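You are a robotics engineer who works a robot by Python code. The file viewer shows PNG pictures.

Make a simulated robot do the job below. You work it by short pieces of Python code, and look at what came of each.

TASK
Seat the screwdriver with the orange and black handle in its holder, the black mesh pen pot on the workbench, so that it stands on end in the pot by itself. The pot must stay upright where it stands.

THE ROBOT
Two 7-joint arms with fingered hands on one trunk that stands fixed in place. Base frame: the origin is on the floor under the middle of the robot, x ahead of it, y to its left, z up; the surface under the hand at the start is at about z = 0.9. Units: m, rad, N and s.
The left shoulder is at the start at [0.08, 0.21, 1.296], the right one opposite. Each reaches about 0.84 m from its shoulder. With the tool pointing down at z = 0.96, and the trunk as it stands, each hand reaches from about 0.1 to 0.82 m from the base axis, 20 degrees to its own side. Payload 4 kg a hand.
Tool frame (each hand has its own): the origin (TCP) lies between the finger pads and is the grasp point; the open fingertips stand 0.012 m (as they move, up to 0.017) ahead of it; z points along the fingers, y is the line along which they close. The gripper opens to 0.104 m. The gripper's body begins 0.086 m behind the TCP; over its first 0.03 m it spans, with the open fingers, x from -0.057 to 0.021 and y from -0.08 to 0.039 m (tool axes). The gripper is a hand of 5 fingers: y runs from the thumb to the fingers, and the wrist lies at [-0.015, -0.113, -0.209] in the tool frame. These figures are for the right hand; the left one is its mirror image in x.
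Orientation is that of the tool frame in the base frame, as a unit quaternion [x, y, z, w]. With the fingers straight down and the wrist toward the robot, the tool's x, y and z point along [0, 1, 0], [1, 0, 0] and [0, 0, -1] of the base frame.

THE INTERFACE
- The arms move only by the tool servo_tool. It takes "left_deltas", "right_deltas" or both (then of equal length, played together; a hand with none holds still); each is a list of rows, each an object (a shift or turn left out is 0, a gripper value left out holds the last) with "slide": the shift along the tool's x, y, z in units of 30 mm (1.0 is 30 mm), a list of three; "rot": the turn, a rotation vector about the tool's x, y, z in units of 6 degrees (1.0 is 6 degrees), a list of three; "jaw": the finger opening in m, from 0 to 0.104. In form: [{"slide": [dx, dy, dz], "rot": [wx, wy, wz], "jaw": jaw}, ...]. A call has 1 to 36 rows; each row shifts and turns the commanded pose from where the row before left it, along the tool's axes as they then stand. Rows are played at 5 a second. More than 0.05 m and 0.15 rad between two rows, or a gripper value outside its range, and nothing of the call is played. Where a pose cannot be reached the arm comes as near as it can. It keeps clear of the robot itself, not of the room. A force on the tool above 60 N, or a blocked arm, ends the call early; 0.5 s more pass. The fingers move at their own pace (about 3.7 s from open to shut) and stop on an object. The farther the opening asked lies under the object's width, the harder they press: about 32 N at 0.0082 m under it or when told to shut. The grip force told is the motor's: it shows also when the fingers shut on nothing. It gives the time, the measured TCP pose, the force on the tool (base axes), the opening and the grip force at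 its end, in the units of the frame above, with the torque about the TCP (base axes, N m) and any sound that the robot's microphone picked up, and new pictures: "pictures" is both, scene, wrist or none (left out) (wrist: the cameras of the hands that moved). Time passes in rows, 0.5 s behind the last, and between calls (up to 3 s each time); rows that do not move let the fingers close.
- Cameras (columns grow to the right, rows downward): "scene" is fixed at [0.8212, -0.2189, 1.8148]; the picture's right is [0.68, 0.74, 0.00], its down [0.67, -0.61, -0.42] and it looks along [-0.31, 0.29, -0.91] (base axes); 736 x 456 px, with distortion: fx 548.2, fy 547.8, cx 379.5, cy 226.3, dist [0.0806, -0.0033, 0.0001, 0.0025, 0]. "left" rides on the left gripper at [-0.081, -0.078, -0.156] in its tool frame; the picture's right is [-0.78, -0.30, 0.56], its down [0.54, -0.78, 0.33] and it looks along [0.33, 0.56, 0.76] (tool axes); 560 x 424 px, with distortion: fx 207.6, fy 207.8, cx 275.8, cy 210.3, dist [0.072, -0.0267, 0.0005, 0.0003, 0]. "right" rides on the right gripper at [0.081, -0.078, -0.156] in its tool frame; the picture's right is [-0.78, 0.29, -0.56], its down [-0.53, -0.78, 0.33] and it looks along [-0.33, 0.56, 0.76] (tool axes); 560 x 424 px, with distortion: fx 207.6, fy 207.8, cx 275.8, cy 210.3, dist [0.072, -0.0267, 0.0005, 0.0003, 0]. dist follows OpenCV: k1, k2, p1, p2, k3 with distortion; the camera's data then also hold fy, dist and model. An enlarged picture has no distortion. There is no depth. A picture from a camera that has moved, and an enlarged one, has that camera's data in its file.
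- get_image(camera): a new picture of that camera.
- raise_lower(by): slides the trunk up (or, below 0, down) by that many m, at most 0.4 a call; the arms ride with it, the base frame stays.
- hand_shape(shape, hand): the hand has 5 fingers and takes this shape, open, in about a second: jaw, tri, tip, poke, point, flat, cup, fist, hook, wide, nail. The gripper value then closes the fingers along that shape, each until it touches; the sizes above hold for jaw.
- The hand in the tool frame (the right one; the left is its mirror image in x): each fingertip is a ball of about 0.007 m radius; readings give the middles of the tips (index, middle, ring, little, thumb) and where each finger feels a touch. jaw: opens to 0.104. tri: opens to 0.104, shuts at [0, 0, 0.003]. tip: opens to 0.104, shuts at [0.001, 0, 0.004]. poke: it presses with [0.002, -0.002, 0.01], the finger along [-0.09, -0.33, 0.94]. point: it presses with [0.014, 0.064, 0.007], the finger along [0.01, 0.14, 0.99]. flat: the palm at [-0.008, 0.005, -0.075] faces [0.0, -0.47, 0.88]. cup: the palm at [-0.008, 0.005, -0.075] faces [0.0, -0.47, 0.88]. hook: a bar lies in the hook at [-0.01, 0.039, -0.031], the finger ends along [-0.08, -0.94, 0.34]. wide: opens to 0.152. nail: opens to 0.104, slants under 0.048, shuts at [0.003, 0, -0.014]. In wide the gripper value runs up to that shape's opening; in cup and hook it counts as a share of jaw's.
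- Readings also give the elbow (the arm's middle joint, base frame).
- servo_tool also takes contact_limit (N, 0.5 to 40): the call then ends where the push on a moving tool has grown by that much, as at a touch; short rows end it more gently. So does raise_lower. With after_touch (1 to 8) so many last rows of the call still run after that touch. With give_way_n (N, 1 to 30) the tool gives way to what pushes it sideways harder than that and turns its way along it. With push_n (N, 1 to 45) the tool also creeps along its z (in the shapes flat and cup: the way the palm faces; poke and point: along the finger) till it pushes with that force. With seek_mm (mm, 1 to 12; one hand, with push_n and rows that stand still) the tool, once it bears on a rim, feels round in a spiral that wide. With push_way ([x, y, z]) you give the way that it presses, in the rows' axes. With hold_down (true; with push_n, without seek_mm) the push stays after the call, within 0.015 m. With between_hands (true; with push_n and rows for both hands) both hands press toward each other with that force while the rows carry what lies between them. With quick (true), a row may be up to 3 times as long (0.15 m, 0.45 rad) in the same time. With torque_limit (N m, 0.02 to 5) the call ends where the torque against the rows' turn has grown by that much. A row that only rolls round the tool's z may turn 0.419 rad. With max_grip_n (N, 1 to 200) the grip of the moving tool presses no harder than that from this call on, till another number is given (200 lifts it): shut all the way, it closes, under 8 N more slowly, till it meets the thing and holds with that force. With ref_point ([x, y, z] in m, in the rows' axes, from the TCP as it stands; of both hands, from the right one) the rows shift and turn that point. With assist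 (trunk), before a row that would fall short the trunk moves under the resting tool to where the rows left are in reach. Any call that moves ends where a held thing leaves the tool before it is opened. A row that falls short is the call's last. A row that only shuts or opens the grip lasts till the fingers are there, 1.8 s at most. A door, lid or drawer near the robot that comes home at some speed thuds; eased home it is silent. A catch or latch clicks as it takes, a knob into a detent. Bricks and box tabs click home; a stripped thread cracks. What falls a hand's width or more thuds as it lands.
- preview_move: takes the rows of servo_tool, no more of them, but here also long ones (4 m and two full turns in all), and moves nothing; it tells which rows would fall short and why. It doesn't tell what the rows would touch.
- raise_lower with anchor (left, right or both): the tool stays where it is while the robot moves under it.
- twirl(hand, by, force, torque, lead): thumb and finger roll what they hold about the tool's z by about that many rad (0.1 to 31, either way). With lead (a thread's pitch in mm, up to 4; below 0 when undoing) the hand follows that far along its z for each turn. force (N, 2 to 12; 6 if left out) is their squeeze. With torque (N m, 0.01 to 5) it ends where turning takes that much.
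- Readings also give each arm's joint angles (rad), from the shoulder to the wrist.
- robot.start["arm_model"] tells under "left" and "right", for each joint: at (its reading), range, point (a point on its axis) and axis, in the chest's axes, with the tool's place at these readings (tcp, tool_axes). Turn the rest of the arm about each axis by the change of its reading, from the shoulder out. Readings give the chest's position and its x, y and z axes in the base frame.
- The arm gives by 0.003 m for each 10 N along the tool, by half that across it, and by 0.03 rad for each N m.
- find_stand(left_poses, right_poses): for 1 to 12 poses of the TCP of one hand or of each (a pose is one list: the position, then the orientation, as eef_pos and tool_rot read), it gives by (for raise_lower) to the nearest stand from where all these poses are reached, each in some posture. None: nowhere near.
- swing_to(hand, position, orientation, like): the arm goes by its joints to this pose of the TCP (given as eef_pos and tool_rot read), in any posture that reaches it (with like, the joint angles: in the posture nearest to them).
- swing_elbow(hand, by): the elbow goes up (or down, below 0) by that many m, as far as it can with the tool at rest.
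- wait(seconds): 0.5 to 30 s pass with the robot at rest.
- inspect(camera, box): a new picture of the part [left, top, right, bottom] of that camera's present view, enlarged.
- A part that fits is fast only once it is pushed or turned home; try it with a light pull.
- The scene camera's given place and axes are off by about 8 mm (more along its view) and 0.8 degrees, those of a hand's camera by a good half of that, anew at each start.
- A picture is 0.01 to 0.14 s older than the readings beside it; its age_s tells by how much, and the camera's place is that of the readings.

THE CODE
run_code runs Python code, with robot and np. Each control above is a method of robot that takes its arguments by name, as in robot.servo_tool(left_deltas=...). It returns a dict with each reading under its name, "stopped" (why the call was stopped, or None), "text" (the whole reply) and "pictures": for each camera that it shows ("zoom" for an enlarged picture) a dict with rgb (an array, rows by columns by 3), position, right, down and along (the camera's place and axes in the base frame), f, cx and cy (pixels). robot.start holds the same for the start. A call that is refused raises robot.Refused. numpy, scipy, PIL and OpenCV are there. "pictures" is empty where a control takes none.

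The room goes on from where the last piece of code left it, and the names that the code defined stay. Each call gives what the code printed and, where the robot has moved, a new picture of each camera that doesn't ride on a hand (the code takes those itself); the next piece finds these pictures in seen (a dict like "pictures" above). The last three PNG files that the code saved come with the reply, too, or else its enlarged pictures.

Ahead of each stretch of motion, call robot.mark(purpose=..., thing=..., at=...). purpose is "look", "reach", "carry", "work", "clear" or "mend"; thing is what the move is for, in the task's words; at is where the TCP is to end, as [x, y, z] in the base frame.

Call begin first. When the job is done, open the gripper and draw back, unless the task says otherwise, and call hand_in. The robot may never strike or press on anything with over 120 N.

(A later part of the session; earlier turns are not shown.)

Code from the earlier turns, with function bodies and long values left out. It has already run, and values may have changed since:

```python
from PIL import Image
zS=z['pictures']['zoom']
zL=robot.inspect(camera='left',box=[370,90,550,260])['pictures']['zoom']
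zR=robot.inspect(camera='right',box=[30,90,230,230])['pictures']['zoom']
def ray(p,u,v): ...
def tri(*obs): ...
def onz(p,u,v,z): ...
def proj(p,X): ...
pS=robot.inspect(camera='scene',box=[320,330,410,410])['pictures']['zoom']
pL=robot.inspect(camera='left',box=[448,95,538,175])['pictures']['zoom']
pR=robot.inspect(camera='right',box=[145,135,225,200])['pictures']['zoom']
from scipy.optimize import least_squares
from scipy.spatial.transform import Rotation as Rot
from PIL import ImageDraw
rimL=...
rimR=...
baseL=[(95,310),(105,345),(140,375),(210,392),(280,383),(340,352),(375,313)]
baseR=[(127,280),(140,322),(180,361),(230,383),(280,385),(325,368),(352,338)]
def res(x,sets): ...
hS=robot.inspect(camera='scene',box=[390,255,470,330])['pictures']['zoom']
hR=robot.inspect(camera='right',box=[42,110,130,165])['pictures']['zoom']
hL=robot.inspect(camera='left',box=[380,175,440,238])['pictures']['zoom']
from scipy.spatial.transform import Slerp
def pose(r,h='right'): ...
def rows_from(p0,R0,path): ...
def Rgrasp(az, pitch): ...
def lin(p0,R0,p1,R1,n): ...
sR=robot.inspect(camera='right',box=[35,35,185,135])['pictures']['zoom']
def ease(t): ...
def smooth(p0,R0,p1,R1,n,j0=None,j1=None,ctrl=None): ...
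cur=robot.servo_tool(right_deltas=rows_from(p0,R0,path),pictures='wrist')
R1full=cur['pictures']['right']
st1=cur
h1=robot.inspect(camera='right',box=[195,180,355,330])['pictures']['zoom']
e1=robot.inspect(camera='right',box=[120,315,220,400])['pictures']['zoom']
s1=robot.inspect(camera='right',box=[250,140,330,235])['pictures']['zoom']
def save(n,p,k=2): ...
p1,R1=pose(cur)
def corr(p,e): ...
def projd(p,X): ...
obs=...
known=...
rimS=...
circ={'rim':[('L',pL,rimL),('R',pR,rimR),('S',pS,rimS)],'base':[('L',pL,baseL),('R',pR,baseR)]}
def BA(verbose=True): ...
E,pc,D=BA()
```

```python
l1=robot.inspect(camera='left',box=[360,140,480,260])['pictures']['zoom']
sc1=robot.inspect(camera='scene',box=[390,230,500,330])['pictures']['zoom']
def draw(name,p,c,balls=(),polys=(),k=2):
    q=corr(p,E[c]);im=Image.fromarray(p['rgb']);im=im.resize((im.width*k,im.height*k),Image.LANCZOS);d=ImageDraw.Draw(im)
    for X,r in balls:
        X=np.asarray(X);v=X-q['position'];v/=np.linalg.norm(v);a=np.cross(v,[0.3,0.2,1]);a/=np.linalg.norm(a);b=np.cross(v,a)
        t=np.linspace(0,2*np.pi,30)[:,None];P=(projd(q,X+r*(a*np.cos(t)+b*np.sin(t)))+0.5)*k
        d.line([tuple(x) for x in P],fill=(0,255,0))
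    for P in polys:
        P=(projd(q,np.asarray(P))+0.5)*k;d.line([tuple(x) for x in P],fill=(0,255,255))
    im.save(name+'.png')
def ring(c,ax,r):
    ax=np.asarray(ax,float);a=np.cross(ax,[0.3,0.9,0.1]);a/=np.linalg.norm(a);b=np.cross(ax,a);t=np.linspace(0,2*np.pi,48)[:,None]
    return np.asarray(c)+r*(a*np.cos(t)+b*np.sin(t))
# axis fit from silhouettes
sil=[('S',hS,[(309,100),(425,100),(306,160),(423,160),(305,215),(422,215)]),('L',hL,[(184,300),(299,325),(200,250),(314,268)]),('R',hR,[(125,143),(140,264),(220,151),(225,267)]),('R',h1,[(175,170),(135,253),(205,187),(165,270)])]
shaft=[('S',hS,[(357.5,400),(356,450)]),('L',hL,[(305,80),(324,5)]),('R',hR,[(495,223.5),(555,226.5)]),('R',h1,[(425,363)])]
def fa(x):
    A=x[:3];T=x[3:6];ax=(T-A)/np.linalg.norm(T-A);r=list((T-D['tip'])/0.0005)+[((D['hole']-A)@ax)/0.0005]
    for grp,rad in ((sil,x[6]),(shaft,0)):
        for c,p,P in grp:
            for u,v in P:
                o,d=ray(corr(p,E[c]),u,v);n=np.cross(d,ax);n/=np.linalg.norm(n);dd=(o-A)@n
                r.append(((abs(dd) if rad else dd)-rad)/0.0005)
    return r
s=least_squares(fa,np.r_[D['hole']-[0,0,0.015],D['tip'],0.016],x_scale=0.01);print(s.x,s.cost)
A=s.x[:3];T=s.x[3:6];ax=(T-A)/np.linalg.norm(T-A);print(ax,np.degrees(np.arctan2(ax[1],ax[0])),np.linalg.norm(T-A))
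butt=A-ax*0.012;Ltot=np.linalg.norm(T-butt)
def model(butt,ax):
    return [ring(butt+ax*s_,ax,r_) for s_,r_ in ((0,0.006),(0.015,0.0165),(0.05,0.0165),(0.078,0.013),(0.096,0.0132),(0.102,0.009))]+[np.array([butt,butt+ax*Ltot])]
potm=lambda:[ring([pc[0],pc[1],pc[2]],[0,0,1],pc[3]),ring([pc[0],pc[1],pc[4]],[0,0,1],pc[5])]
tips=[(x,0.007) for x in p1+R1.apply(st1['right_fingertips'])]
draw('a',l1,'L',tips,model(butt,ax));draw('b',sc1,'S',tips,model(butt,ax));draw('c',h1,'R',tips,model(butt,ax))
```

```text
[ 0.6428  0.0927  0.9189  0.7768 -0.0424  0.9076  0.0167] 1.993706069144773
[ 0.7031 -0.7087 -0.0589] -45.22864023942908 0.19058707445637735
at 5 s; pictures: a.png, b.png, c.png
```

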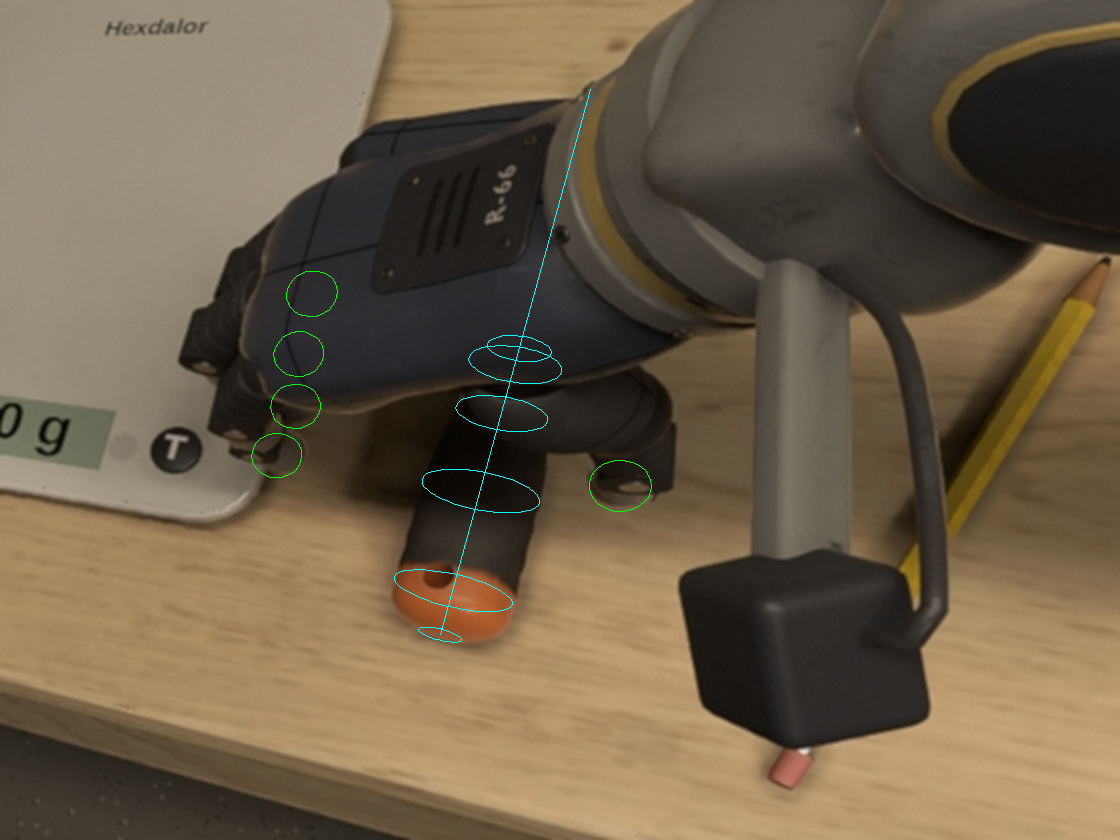

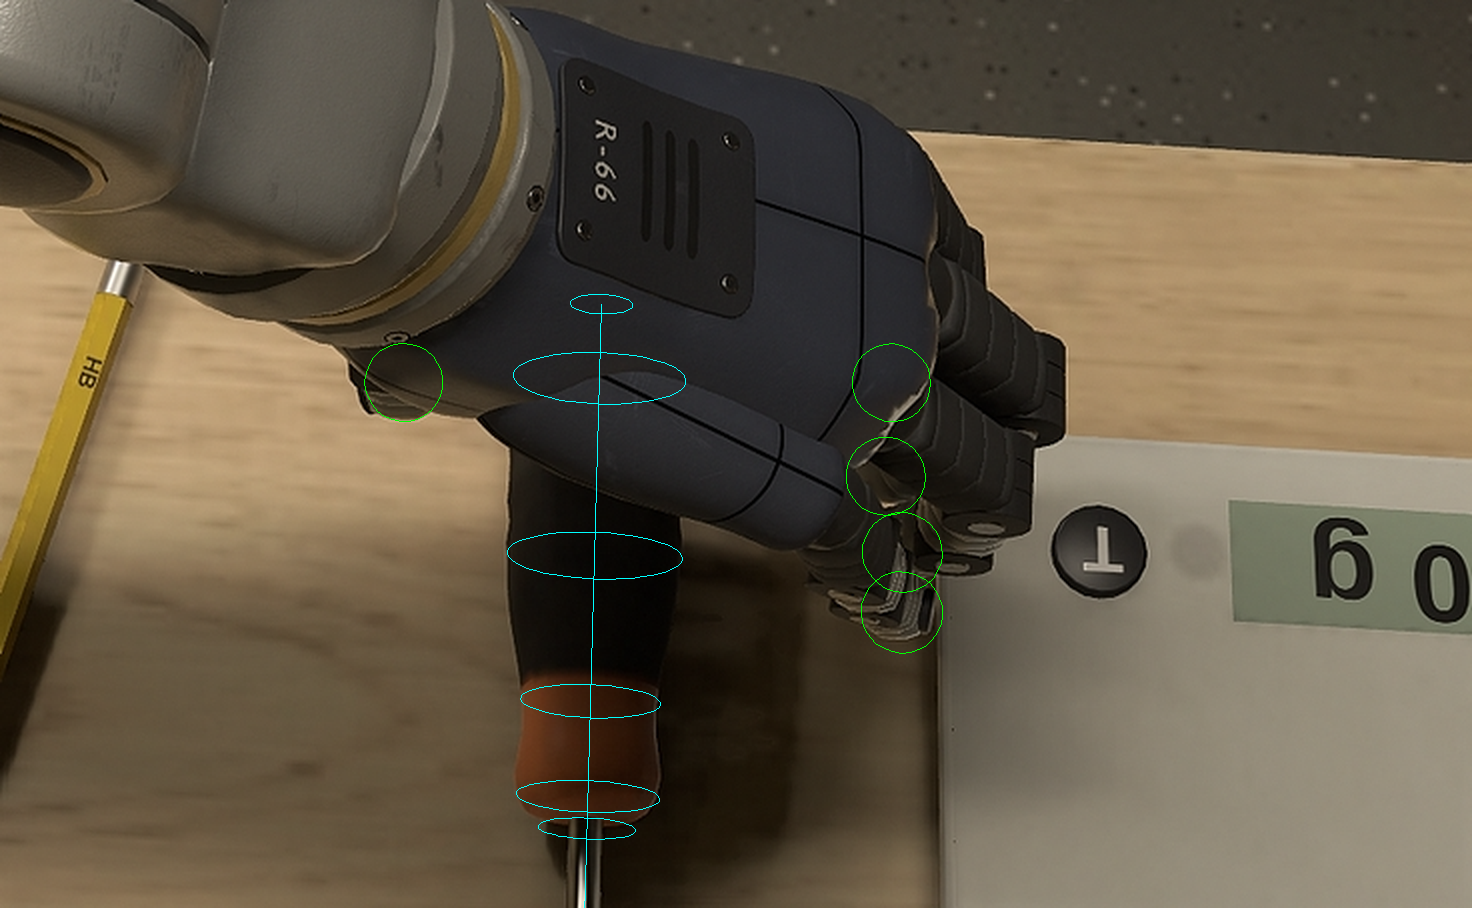

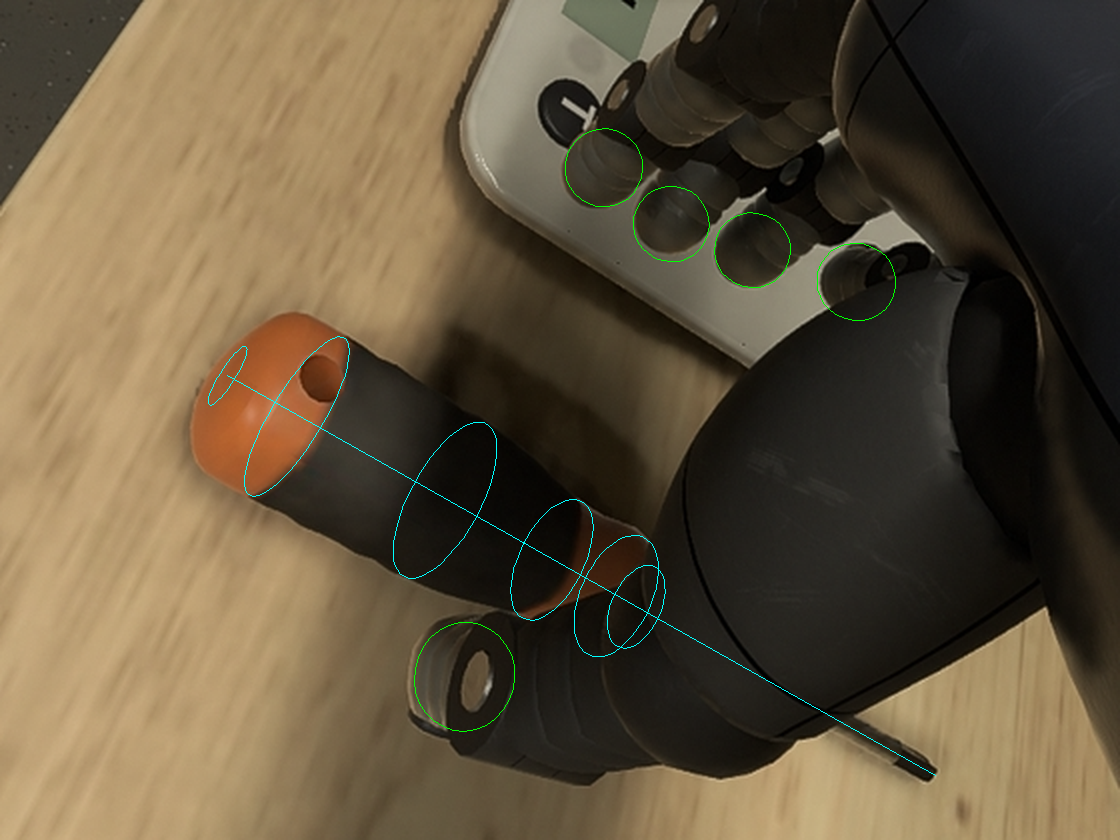

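```python
print(h1['position'],R1full['position'],h1['along'],R1full['along'])
g=robot.get_image(camera='right');print(g.keys());print(g['text'])
Rg=Rgrasp(np.radians(-45.2),np.radians(3.4))
pg=butt+ax*0.034+[0,0,0.001];print(pg)
potc=np.array([pc[0],pc[1],0.9015])
for azf in (-80,-100,-120):
    af=np.radians(azf);Rf=Rgrasp(af,np.radians(59))
    tipf=potc+np.array([np.cos(af),np.sin(af),0])*0.035+[0,0,0.003]
    pf=tipf+Rf.apply([0.169,0,0])
    path=lin(p1,R1,pg,Rg,2)+lin(pg,Rg,pg+[0,0,0.08],Rg,1)+lin(pg+[0,0,0.08],Rg,pf+[0,0,0.13],Rf,6)+lin(pf+[0,0,0.13],Rf,pf,Rf,2)
    print(azf,pf,robot.preview_move(right_deltas=rows_from(p1,R1,path))['text'])
```

```text
[0.5532 0.0783 1.131 ] [0.5532 0.0783 1.131 ] [ 0.6295  0.1551 -0.7614] [ 0.6295  0.1551 -0.7614]
dict_keys(['stopped', 'text', 'taken', 'pictures'])
taken
[0.6583 0.0771 0.9186]
-80 [ 0.6968 -0.0603  1.0494] every row is in reach
right fingertips at the last pose, as now bent (base frame): [[0.738, -0.049, 1.051], [0.739, -0.058, 1.036], [0.742, -0.069, 1.025], [0.743, -0.087, 1.018], [0.652, -0.068, 1.046]]
-100 [ 0.7149 -0.0603  1.0494] every row is in reach
right fingertips at the last pose, as now bent (base frame): [[0.758, -0.064, 1.051], [0.756, -0.073, 1.036], [0.755, -0.084, 1.025], [0.75, -0.102, 1.018], [0.672, -0.053, 1.046]]
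-120 [ 0.7319 -0.0665  1.0494] every row is in reach
right fingertips at the last pose, as now bent (base frame): [[0.772, -0.085, 1.051], [0.768, -0.093, 1.036], [0.763, -0.103, 1.025], [0.752, -0.118, 1.018], [0.695, -0.045, 1.046]]
at 5 s; pictures: scene
```

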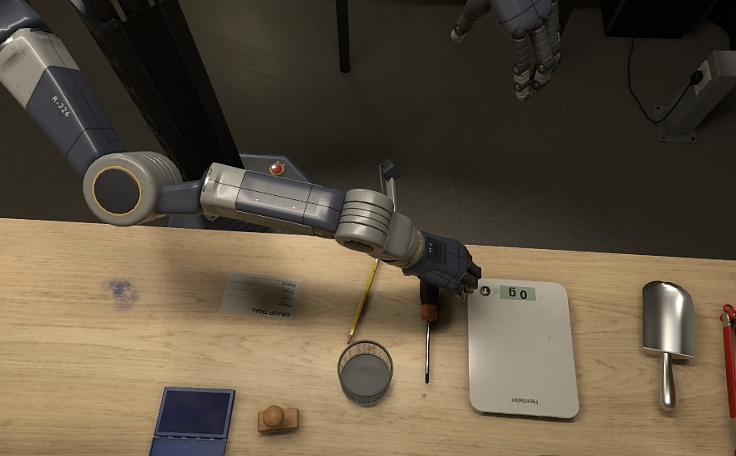

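```python
def show(r):
    print('stopped',r['stopped']);print('\n'.join(l for l in r['text'].split('\n') if not l.startswith('left_')))
robot.mark(purpose='reach',thing='screwdriver with the orange and black handle',at=pg.tolist())
path=smooth(p1,R1,pg,Rg,7,0.072,0.052)
cur=robot.servo_tool(right_deltas=rows_from(p1,R1,path),contact_limit=6)
show(cur)
p2,R2=pose(cur)
print('axis in tool',R2.inv().apply(butt+ax*0.034-p2),R2.inv().apply(ax))
h2=robot.inspect(camera='right',box=[195,180,355,330])['pictures']['zoom']
draw('c',h2,'R',[(x,0.007) for x in p2+R2.apply(cur['right_fingertips'])],model(butt,ax))
```

```text
stopped None
t: 7.7
right_eef_pos: [0.657, 0.0759, 0.9173]
right_tool_rot: [0.388, 0.921, 0.011, -0.03]
right_contact_force: [0.3, -0.2, -0.3]
right_torque: [0.0, 0.0, -0.01]
right_gripper_width: 0.0514
right_grip_force: 0.1
right_shape: jaw
right_fingertips: [[0.0062, 0.0336, 0.0038], [-0.0107, 0.0328, 0.0039], [-0.0279, 0.0343, 0.0002], [-0.043, 0.0361, -0.0123], [0.0001, -0.0341, 0.003]]
right_joint angles: [-0.124, 1.126, -1.004, 0.504, 1.131, -0.819, -0.321]
right_elbow: [0.3477, -0.1927, 1.1569]
right joints allow a turn about the tool's z of: [1.222, -0.175]
trunk travel left (down, up): [-0.671, 0.169]
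chest position: [0.0047, 0.0012, 1.2967]
chest axes: [[1.0, 0.0, -0.0035], [0.0, 1.0, -0.0008], [0.0035, 0.0008, 1.0]]
axis in tool [-0.      0.0017 -0.0003] [-1.      0.0081 -0.005 ]
at 8 s; pictures: scene, c.png
```

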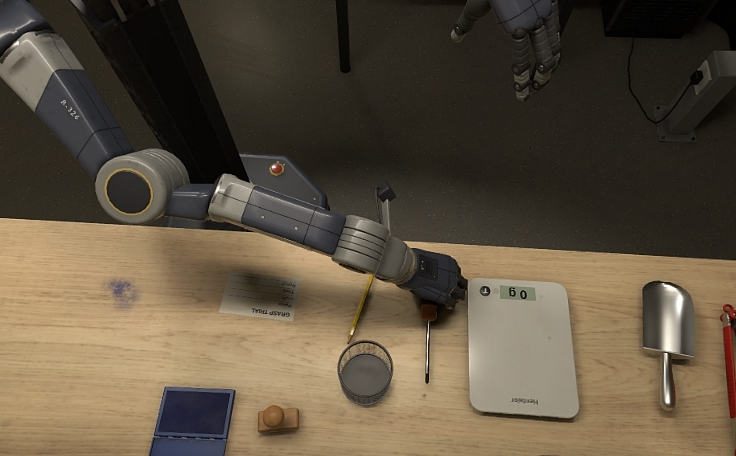

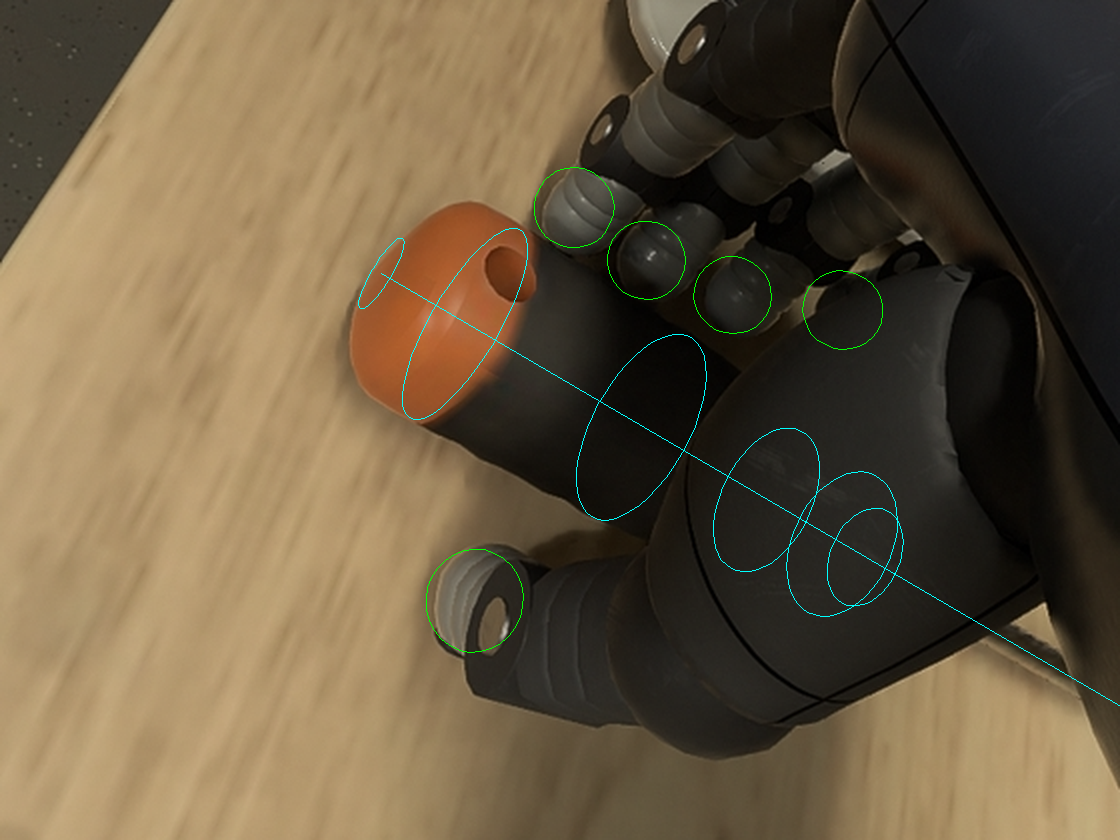

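```python
robot.mark(purpose='reach',thing='screwdriver with the orange and black handle',at=(p2+R2.apply([0,0.0012,0])).tolist())
cur=robot.servo_tool(right_deltas=[{'slide':[0,0.04,0],'jaw':0.025},{'jaw':0.025},{},{},{}],max_grip_n=25)
show(cur)
p2,R2=pose(cur)
h2=robot.inspect(camera='right',box=[195,180,385,330])['pictures']['zoom']
draw('c',h2,'R',[(x,0.007) for x in p2+R2.apply(cur['right_fingertips'])],model(butt,ax))
sc2=robot.inspect(camera='scene',box=[320,270,500,410])['pictures']['zoom']
draw('b',sc2,'S',[],model(butt,ax)+potm())
```

```text
stopped None
t: 9.1
right_eef_pos: [0.6588, 0.0749, 0.9169]
right_tool_rot: [0.388, 0.921, 0.011, -0.03]
right_contact_force: [-0.6, 0.5, 0.3]
right_mean force: [0.18, -0.07, 0.22]
right_torque: [-0.02, 0.01, -0.03]
right_gripper_width: 0.0264
right_grip_force: 13.5
right_shape: jaw
right_fingertips: [[0.0051, 0.021, 0.0039], [-0.011, 0.0209, 0.003], [-0.0275, 0.0203, 0.0006], [-0.0431, 0.0197, -0.0117], [0.0016, -0.0193, 0.002]]
right_touch: [[0.0055, 0.0166, 0.0028], [-0.0107, 0.0161, 0.0031], [-0.0276, 0.0157, -0.0014], -, [0.0013, -0.0158, 0.0033]]
right_joint angles: [-0.129, 1.127, -1.002, 0.494, 1.134, -0.817, -0.326]
right_elbow: [0.3458, -0.1937, 1.1607]
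right joints allow a turn about the tool's z of: [1.222, -0.349]
trunk travel left (down, up): [-0.671, 0.169]
chest position: [0.0047, 0.0012, 1.2967]
chest axes: [[1.0, 0.0, -0.0035], [0.0, 1.0, -0.0008], [0.0035, 0.0008, 1.0]]
at 9 s; pictures: scene, c.png, b.png
```

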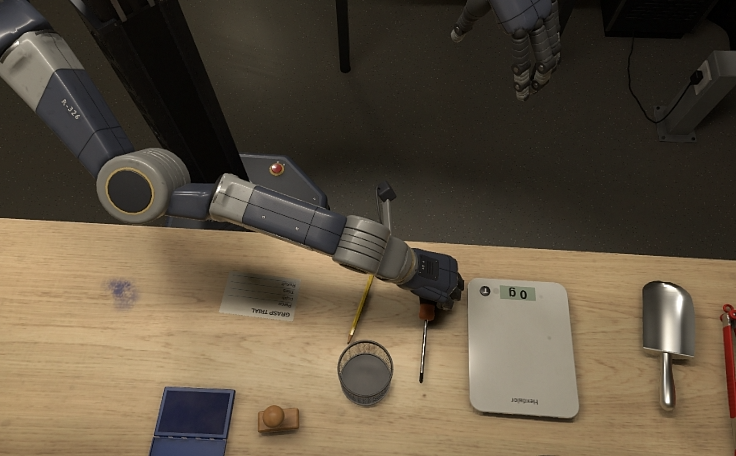

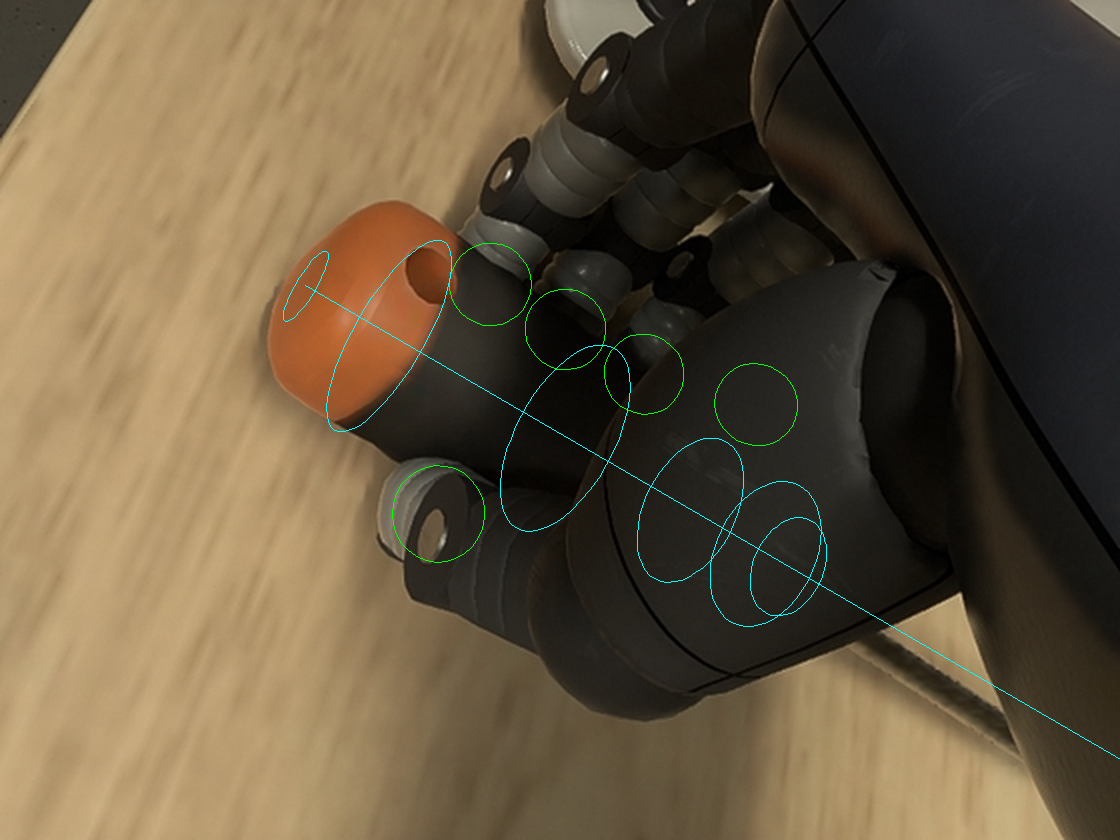

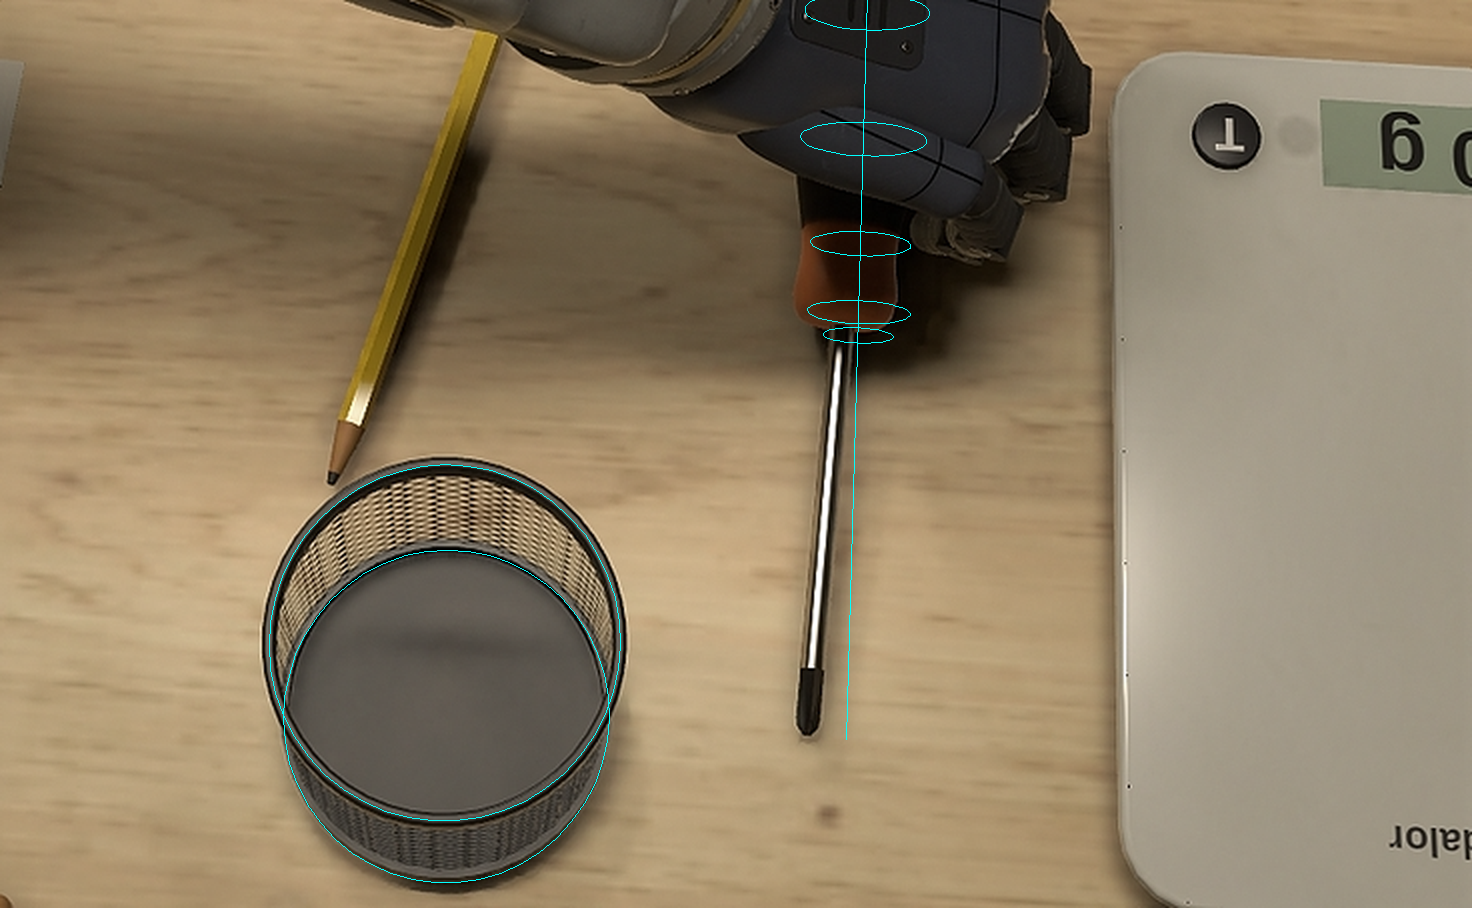

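```python
q=corr(sc2,E['S'])
tipw=onz(q,403,367.5,0.9075);neckw=onz(q,421.5,164,0.9136)
tip_t=R2.inv().apply(tipw-p2);ax_t=R2.inv().apply((tipw-neckw)/np.linalg.norm(tipw-neckw));print(tip_t,ax_t)
def Rtool(az,pitch,ax_t):
    v=np.cross(ax_t,[-1,0,0]);C=Rot.from_rotvec(v/np.linalg.norm(v)*np.arcsin(np.linalg.norm(v)))
    return Rgrasp(az,pitch)*C
af=np.radians(-110);adir=np.array([np.cos(af),np.sin(af),0])
Rf=Rtool(af,np.radians(62),ax_t)
tipE=np.array([potc[0],potc[1],1.018])-adir*0.014
def bez(P,t):
    P=[np.asarray(x,float) for x in P]
    while len(P)>1: P=[a*(1-t)+b*t for a,b in zip(P[:-1],P[1:])]
    return P[0]
sl=Slerp([0,1],Rot.concatenate([R2,Rf]));n=22;path=[]
for t in np.arange(1,n+1)/n:
    e=ease(t);tp=bez([tipw,tipw+[0,0,0.12],tipE+[0.02,0.025,0.04],tipE],e)
    Rr=sl(min(1,ease(np.clip((t-0.12)/0.88,0,1))))
    path.append((tp-Rr.apply(tip_t),Rr,0.021));print(tp,path[-1][0],round(np.hypot(*(tp-potc)[:2]),3))
rows=rows_from(p2,R2,path)
print(max(np.linalg.norm(r['rot']) for r in rows)*np.radians(6),max(np.linalg.norm(r['slide']) for r in rows)*0.03)
print(robot.preview_move(right_deltas=rows)['text'])
```

```text
[-0.1665 -0.0074 -0.0012] [-0.9986 -0.0523 -0.0038]
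[ 0.7696 -0.0492  0.9097] [0.6588 0.0749 0.9191] 0.089
[ 0.7696 -0.0492  0.9157] [0.6587 0.0749 0.9251] 0.089
[ 0.7693 -0.0494  0.9251] [0.6586 0.0748 0.9346] 0.089
[ 0.7688 -0.0497  0.9368] [0.6597 0.0757 0.9484] 0.088
[ 0.7677 -0.0504  0.9502] [0.662  0.0775 0.9659] 0.087
[ 0.7661 -0.0515  0.9644] [0.6654 0.0796 0.9861] 0.085
[ 0.7637 -0.053   0.9785] [0.6697 0.0814 1.0081] 0.082
[ 0.7606 -0.0551  0.992 ] [0.6747 0.0823 1.0309] 0.079
[ 0.7569 -0.0577  1.0041] [0.6803 0.0818 1.0535] 0.074
[ 0.7525 -0.0608  1.0144] [0.6864 0.0795 1.0753] 0.069
[ 0.7476 -0.0644  1.0227] [0.6927 0.0751 1.0955] 0.063
[ 0.7425 -0.0683  1.0288] [0.6991 0.0685 1.1135] 0.057
[ 0.7373 -0.0724  1.0327] [0.7054 0.0599 1.1288] 0.05
[ 0.7323 -0.0767  1.0344] [0.7115 0.0494 1.1414] 0.044
[ 0.7275 -0.0809  1.0343] [0.717  0.0377 1.1509] 0.037
[ 0.7232 -0.0849  1.0327] [0.722  0.0253 1.1577] 0.032
[ 0.7194 -0.0886  1.0301] [0.7263 0.0129 1.1621] 0.027
[ 0.7163 -0.0919  1.0268] [0.7299 0.0013 1.1644] 0.022
[ 0.7138 -0.0946  1.0235] [ 0.7327 -0.0089  1.1652] 0.019
[ 0.7121 -0.0966  1.0207] [ 0.7347 -0.0169  1.1653] 0.016
[ 0.711  -0.0979  1.0187] [ 0.7359 -0.0221  1.165 ] 0.015
[ 0.7107 -0.0984  1.018 ] [ 0.7363 -0.0239  1.1649] 0.014
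0.1119795799058178 0.023351831677152896
every row is in reach
right fingertips at the last pose, as now bent (base frame): [[0.758, -0.023, 1.17], [0.756, -0.032, 1.155], [0.752, -0.042, 1.142], [0.746, -0.058, 1.134], [0.718, -0.014, 1.165]]
at 9 s; pictures: scene
```

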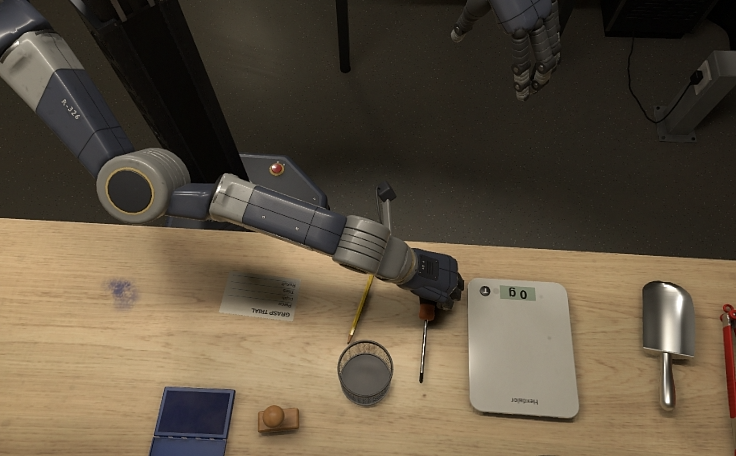

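```python
tipE=np.array([potc[0],potc[1],1.025])-adir*0.015
path=[]
for t in np.arange(1,n+1)/n:
    e=ease(t);tp=bez([tipw,tipw+[0,0,0.125],tipE+[0.02,0.025,0.04],tipE],e)
    Rr=sl(min(1,ease(np.clip((t-0.12)/0.88,0,1))))
    path.append((tp-Rr.apply(tip_t),Rr,0.021))
rows=[{'jaw':0.021}]+rows_from(p2,R2,path)
robot.mark(purpose='carry',thing='screwdriver with the orange and black handle',at=path[-1][0].tolist())
cur=robot.servo_tool(right_deltas=rows,pictures='wrist')
show(cur);p3,R3=pose(cur);print(path[-1][0],p3,np.degrees((Rf.inv()*R3).as_rotvec()))
def held(p,Rr):
    a=Rr.apply(ax_t);return model(p+Rr.apply(tip_t)-a*Ltot,a)
h3=robot.inspect(camera='right',box=[195,180,455,400])['pictures']['zoom']
sc3=robot.inspect(camera='scene',box=[310,270,490,410])['pictures']['zoom']
l3=robot.inspect(camera='left',box=[400,0,560,180])['pictures']['zoom']
draw('a',l3,'L',[],held(p3,R3)+potm());draw('b',sc3,'S',[],held(p3,R3)+potm());draw('c',h3,'R',[],held(p3,R3)+potm())
```

```text
stopped stopped in row 12 (right hand): the held thing left the tool; the commanded pose is now the measured one
t: 11.9
right_eef_pos: [0.688, 0.0805, 1.0817]
right_tool_rot: [0.517, 0.832, 0.16, -0.119]
right_contact_force: [-0.5, -0.6, 0.8]
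right_torque: [0.0, 0.05, 0.02]
right_gripper_width: 0.0209
right_grip_force: 0.1
right_shape: jaw
right_fingertips: [[0.0064, 0.0175, 0.0041], [-0.0115, 0.0166, 0.0033], [-0.0273, 0.0175, 0.0], [-0.0429, 0.0205, -0.0123], [0.0009, -0.0189, 0.0031]]
right_joint angles: [0.04, 1.243, -0.937, 0.805, 1.114, -0.913, 0.204]
right_elbow: [0.3583, -0.2383, 1.1888]
right joints allow a turn about the tool's z of: [1.222, -0.698]
trunk travel left (down, up): [-0.671, 0.169]
chest position: [0.005, 0.0005, 1.2959]
chest axes: [[1.0, 0.0, -0.0036], [0.0, 1.0, -0.0007], [0.0036, 0.0007, 1.0]]
heard: thud
stopped in row 12 (right hand): the held thing left the tool; the commanded pose is now the measured one
[ 0.7367 -0.023   1.1719] [0.688  0.0805 1.0817] [ 25.2271 -34.5224 -36.2392]
at 12 s; pictures: scene, a.png, b.png, c.png
```

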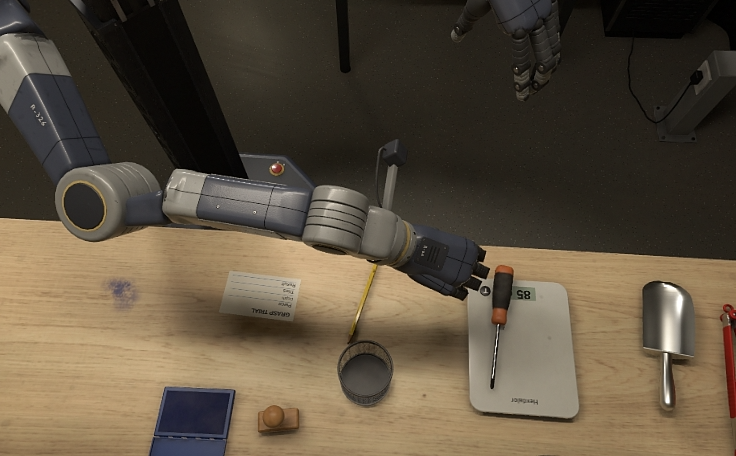

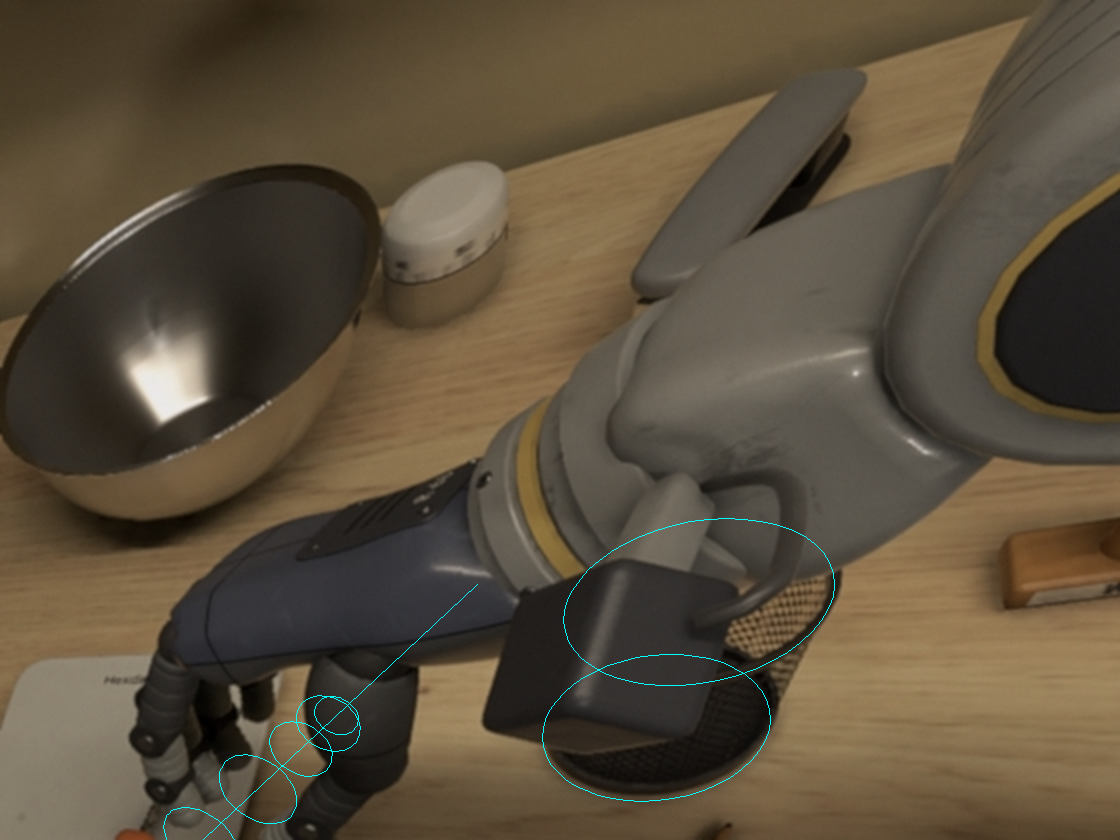

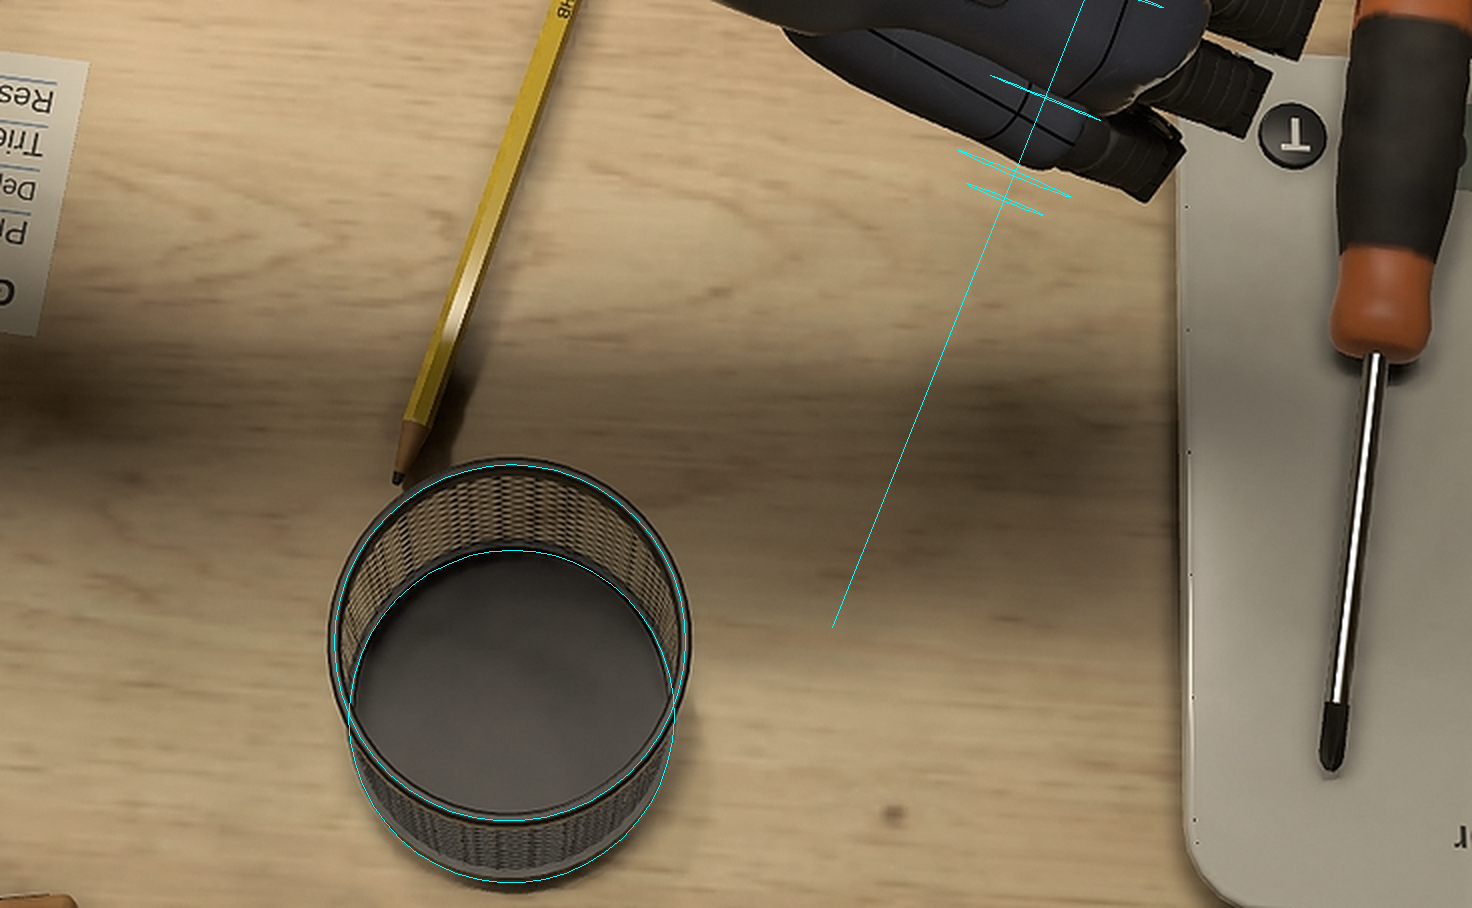

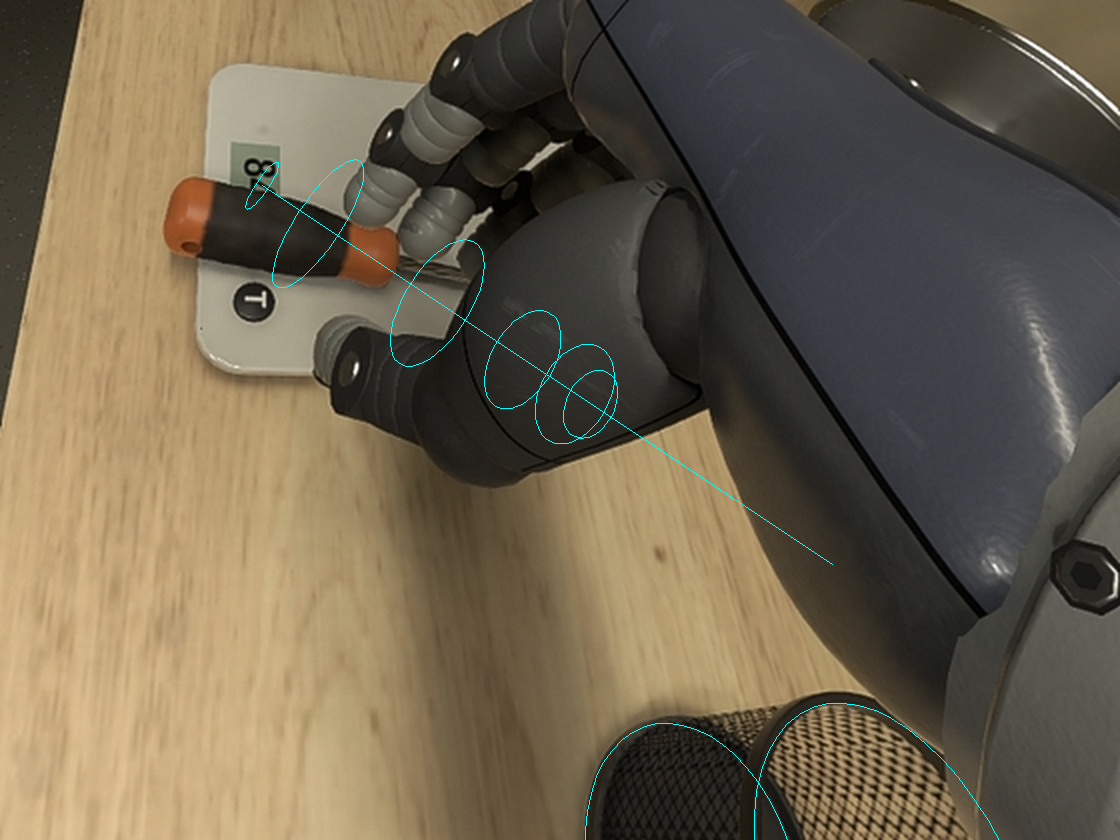

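```python
st3=cur
h3=robot.inspect(camera='right',box=[205,180,365,310])['pictures']['zoom']
sc3=robot.inspect(camera='scene',box=[440,250,590,425])['pictures']['zoom']
l3=robot.inspect(camera='left',box=[320,125,480,235])['pictures']['zoom']
tips=[(x,0.007) for x in p3+R3.apply(cur['right_fingertips'])]
draw('a',l3,'L',tips);draw('b',sc3,'S',[(D['T'],0.009),(D['hex'],0.002)]);draw('c',h3,'R',tips)
print(l3['position'],zL['position'])
```

```text
[0.492  0.1379 1.4363] [0.4911 0.1363 1.4372]
at 12 s; pictures: a.png, b.png, c.png
```

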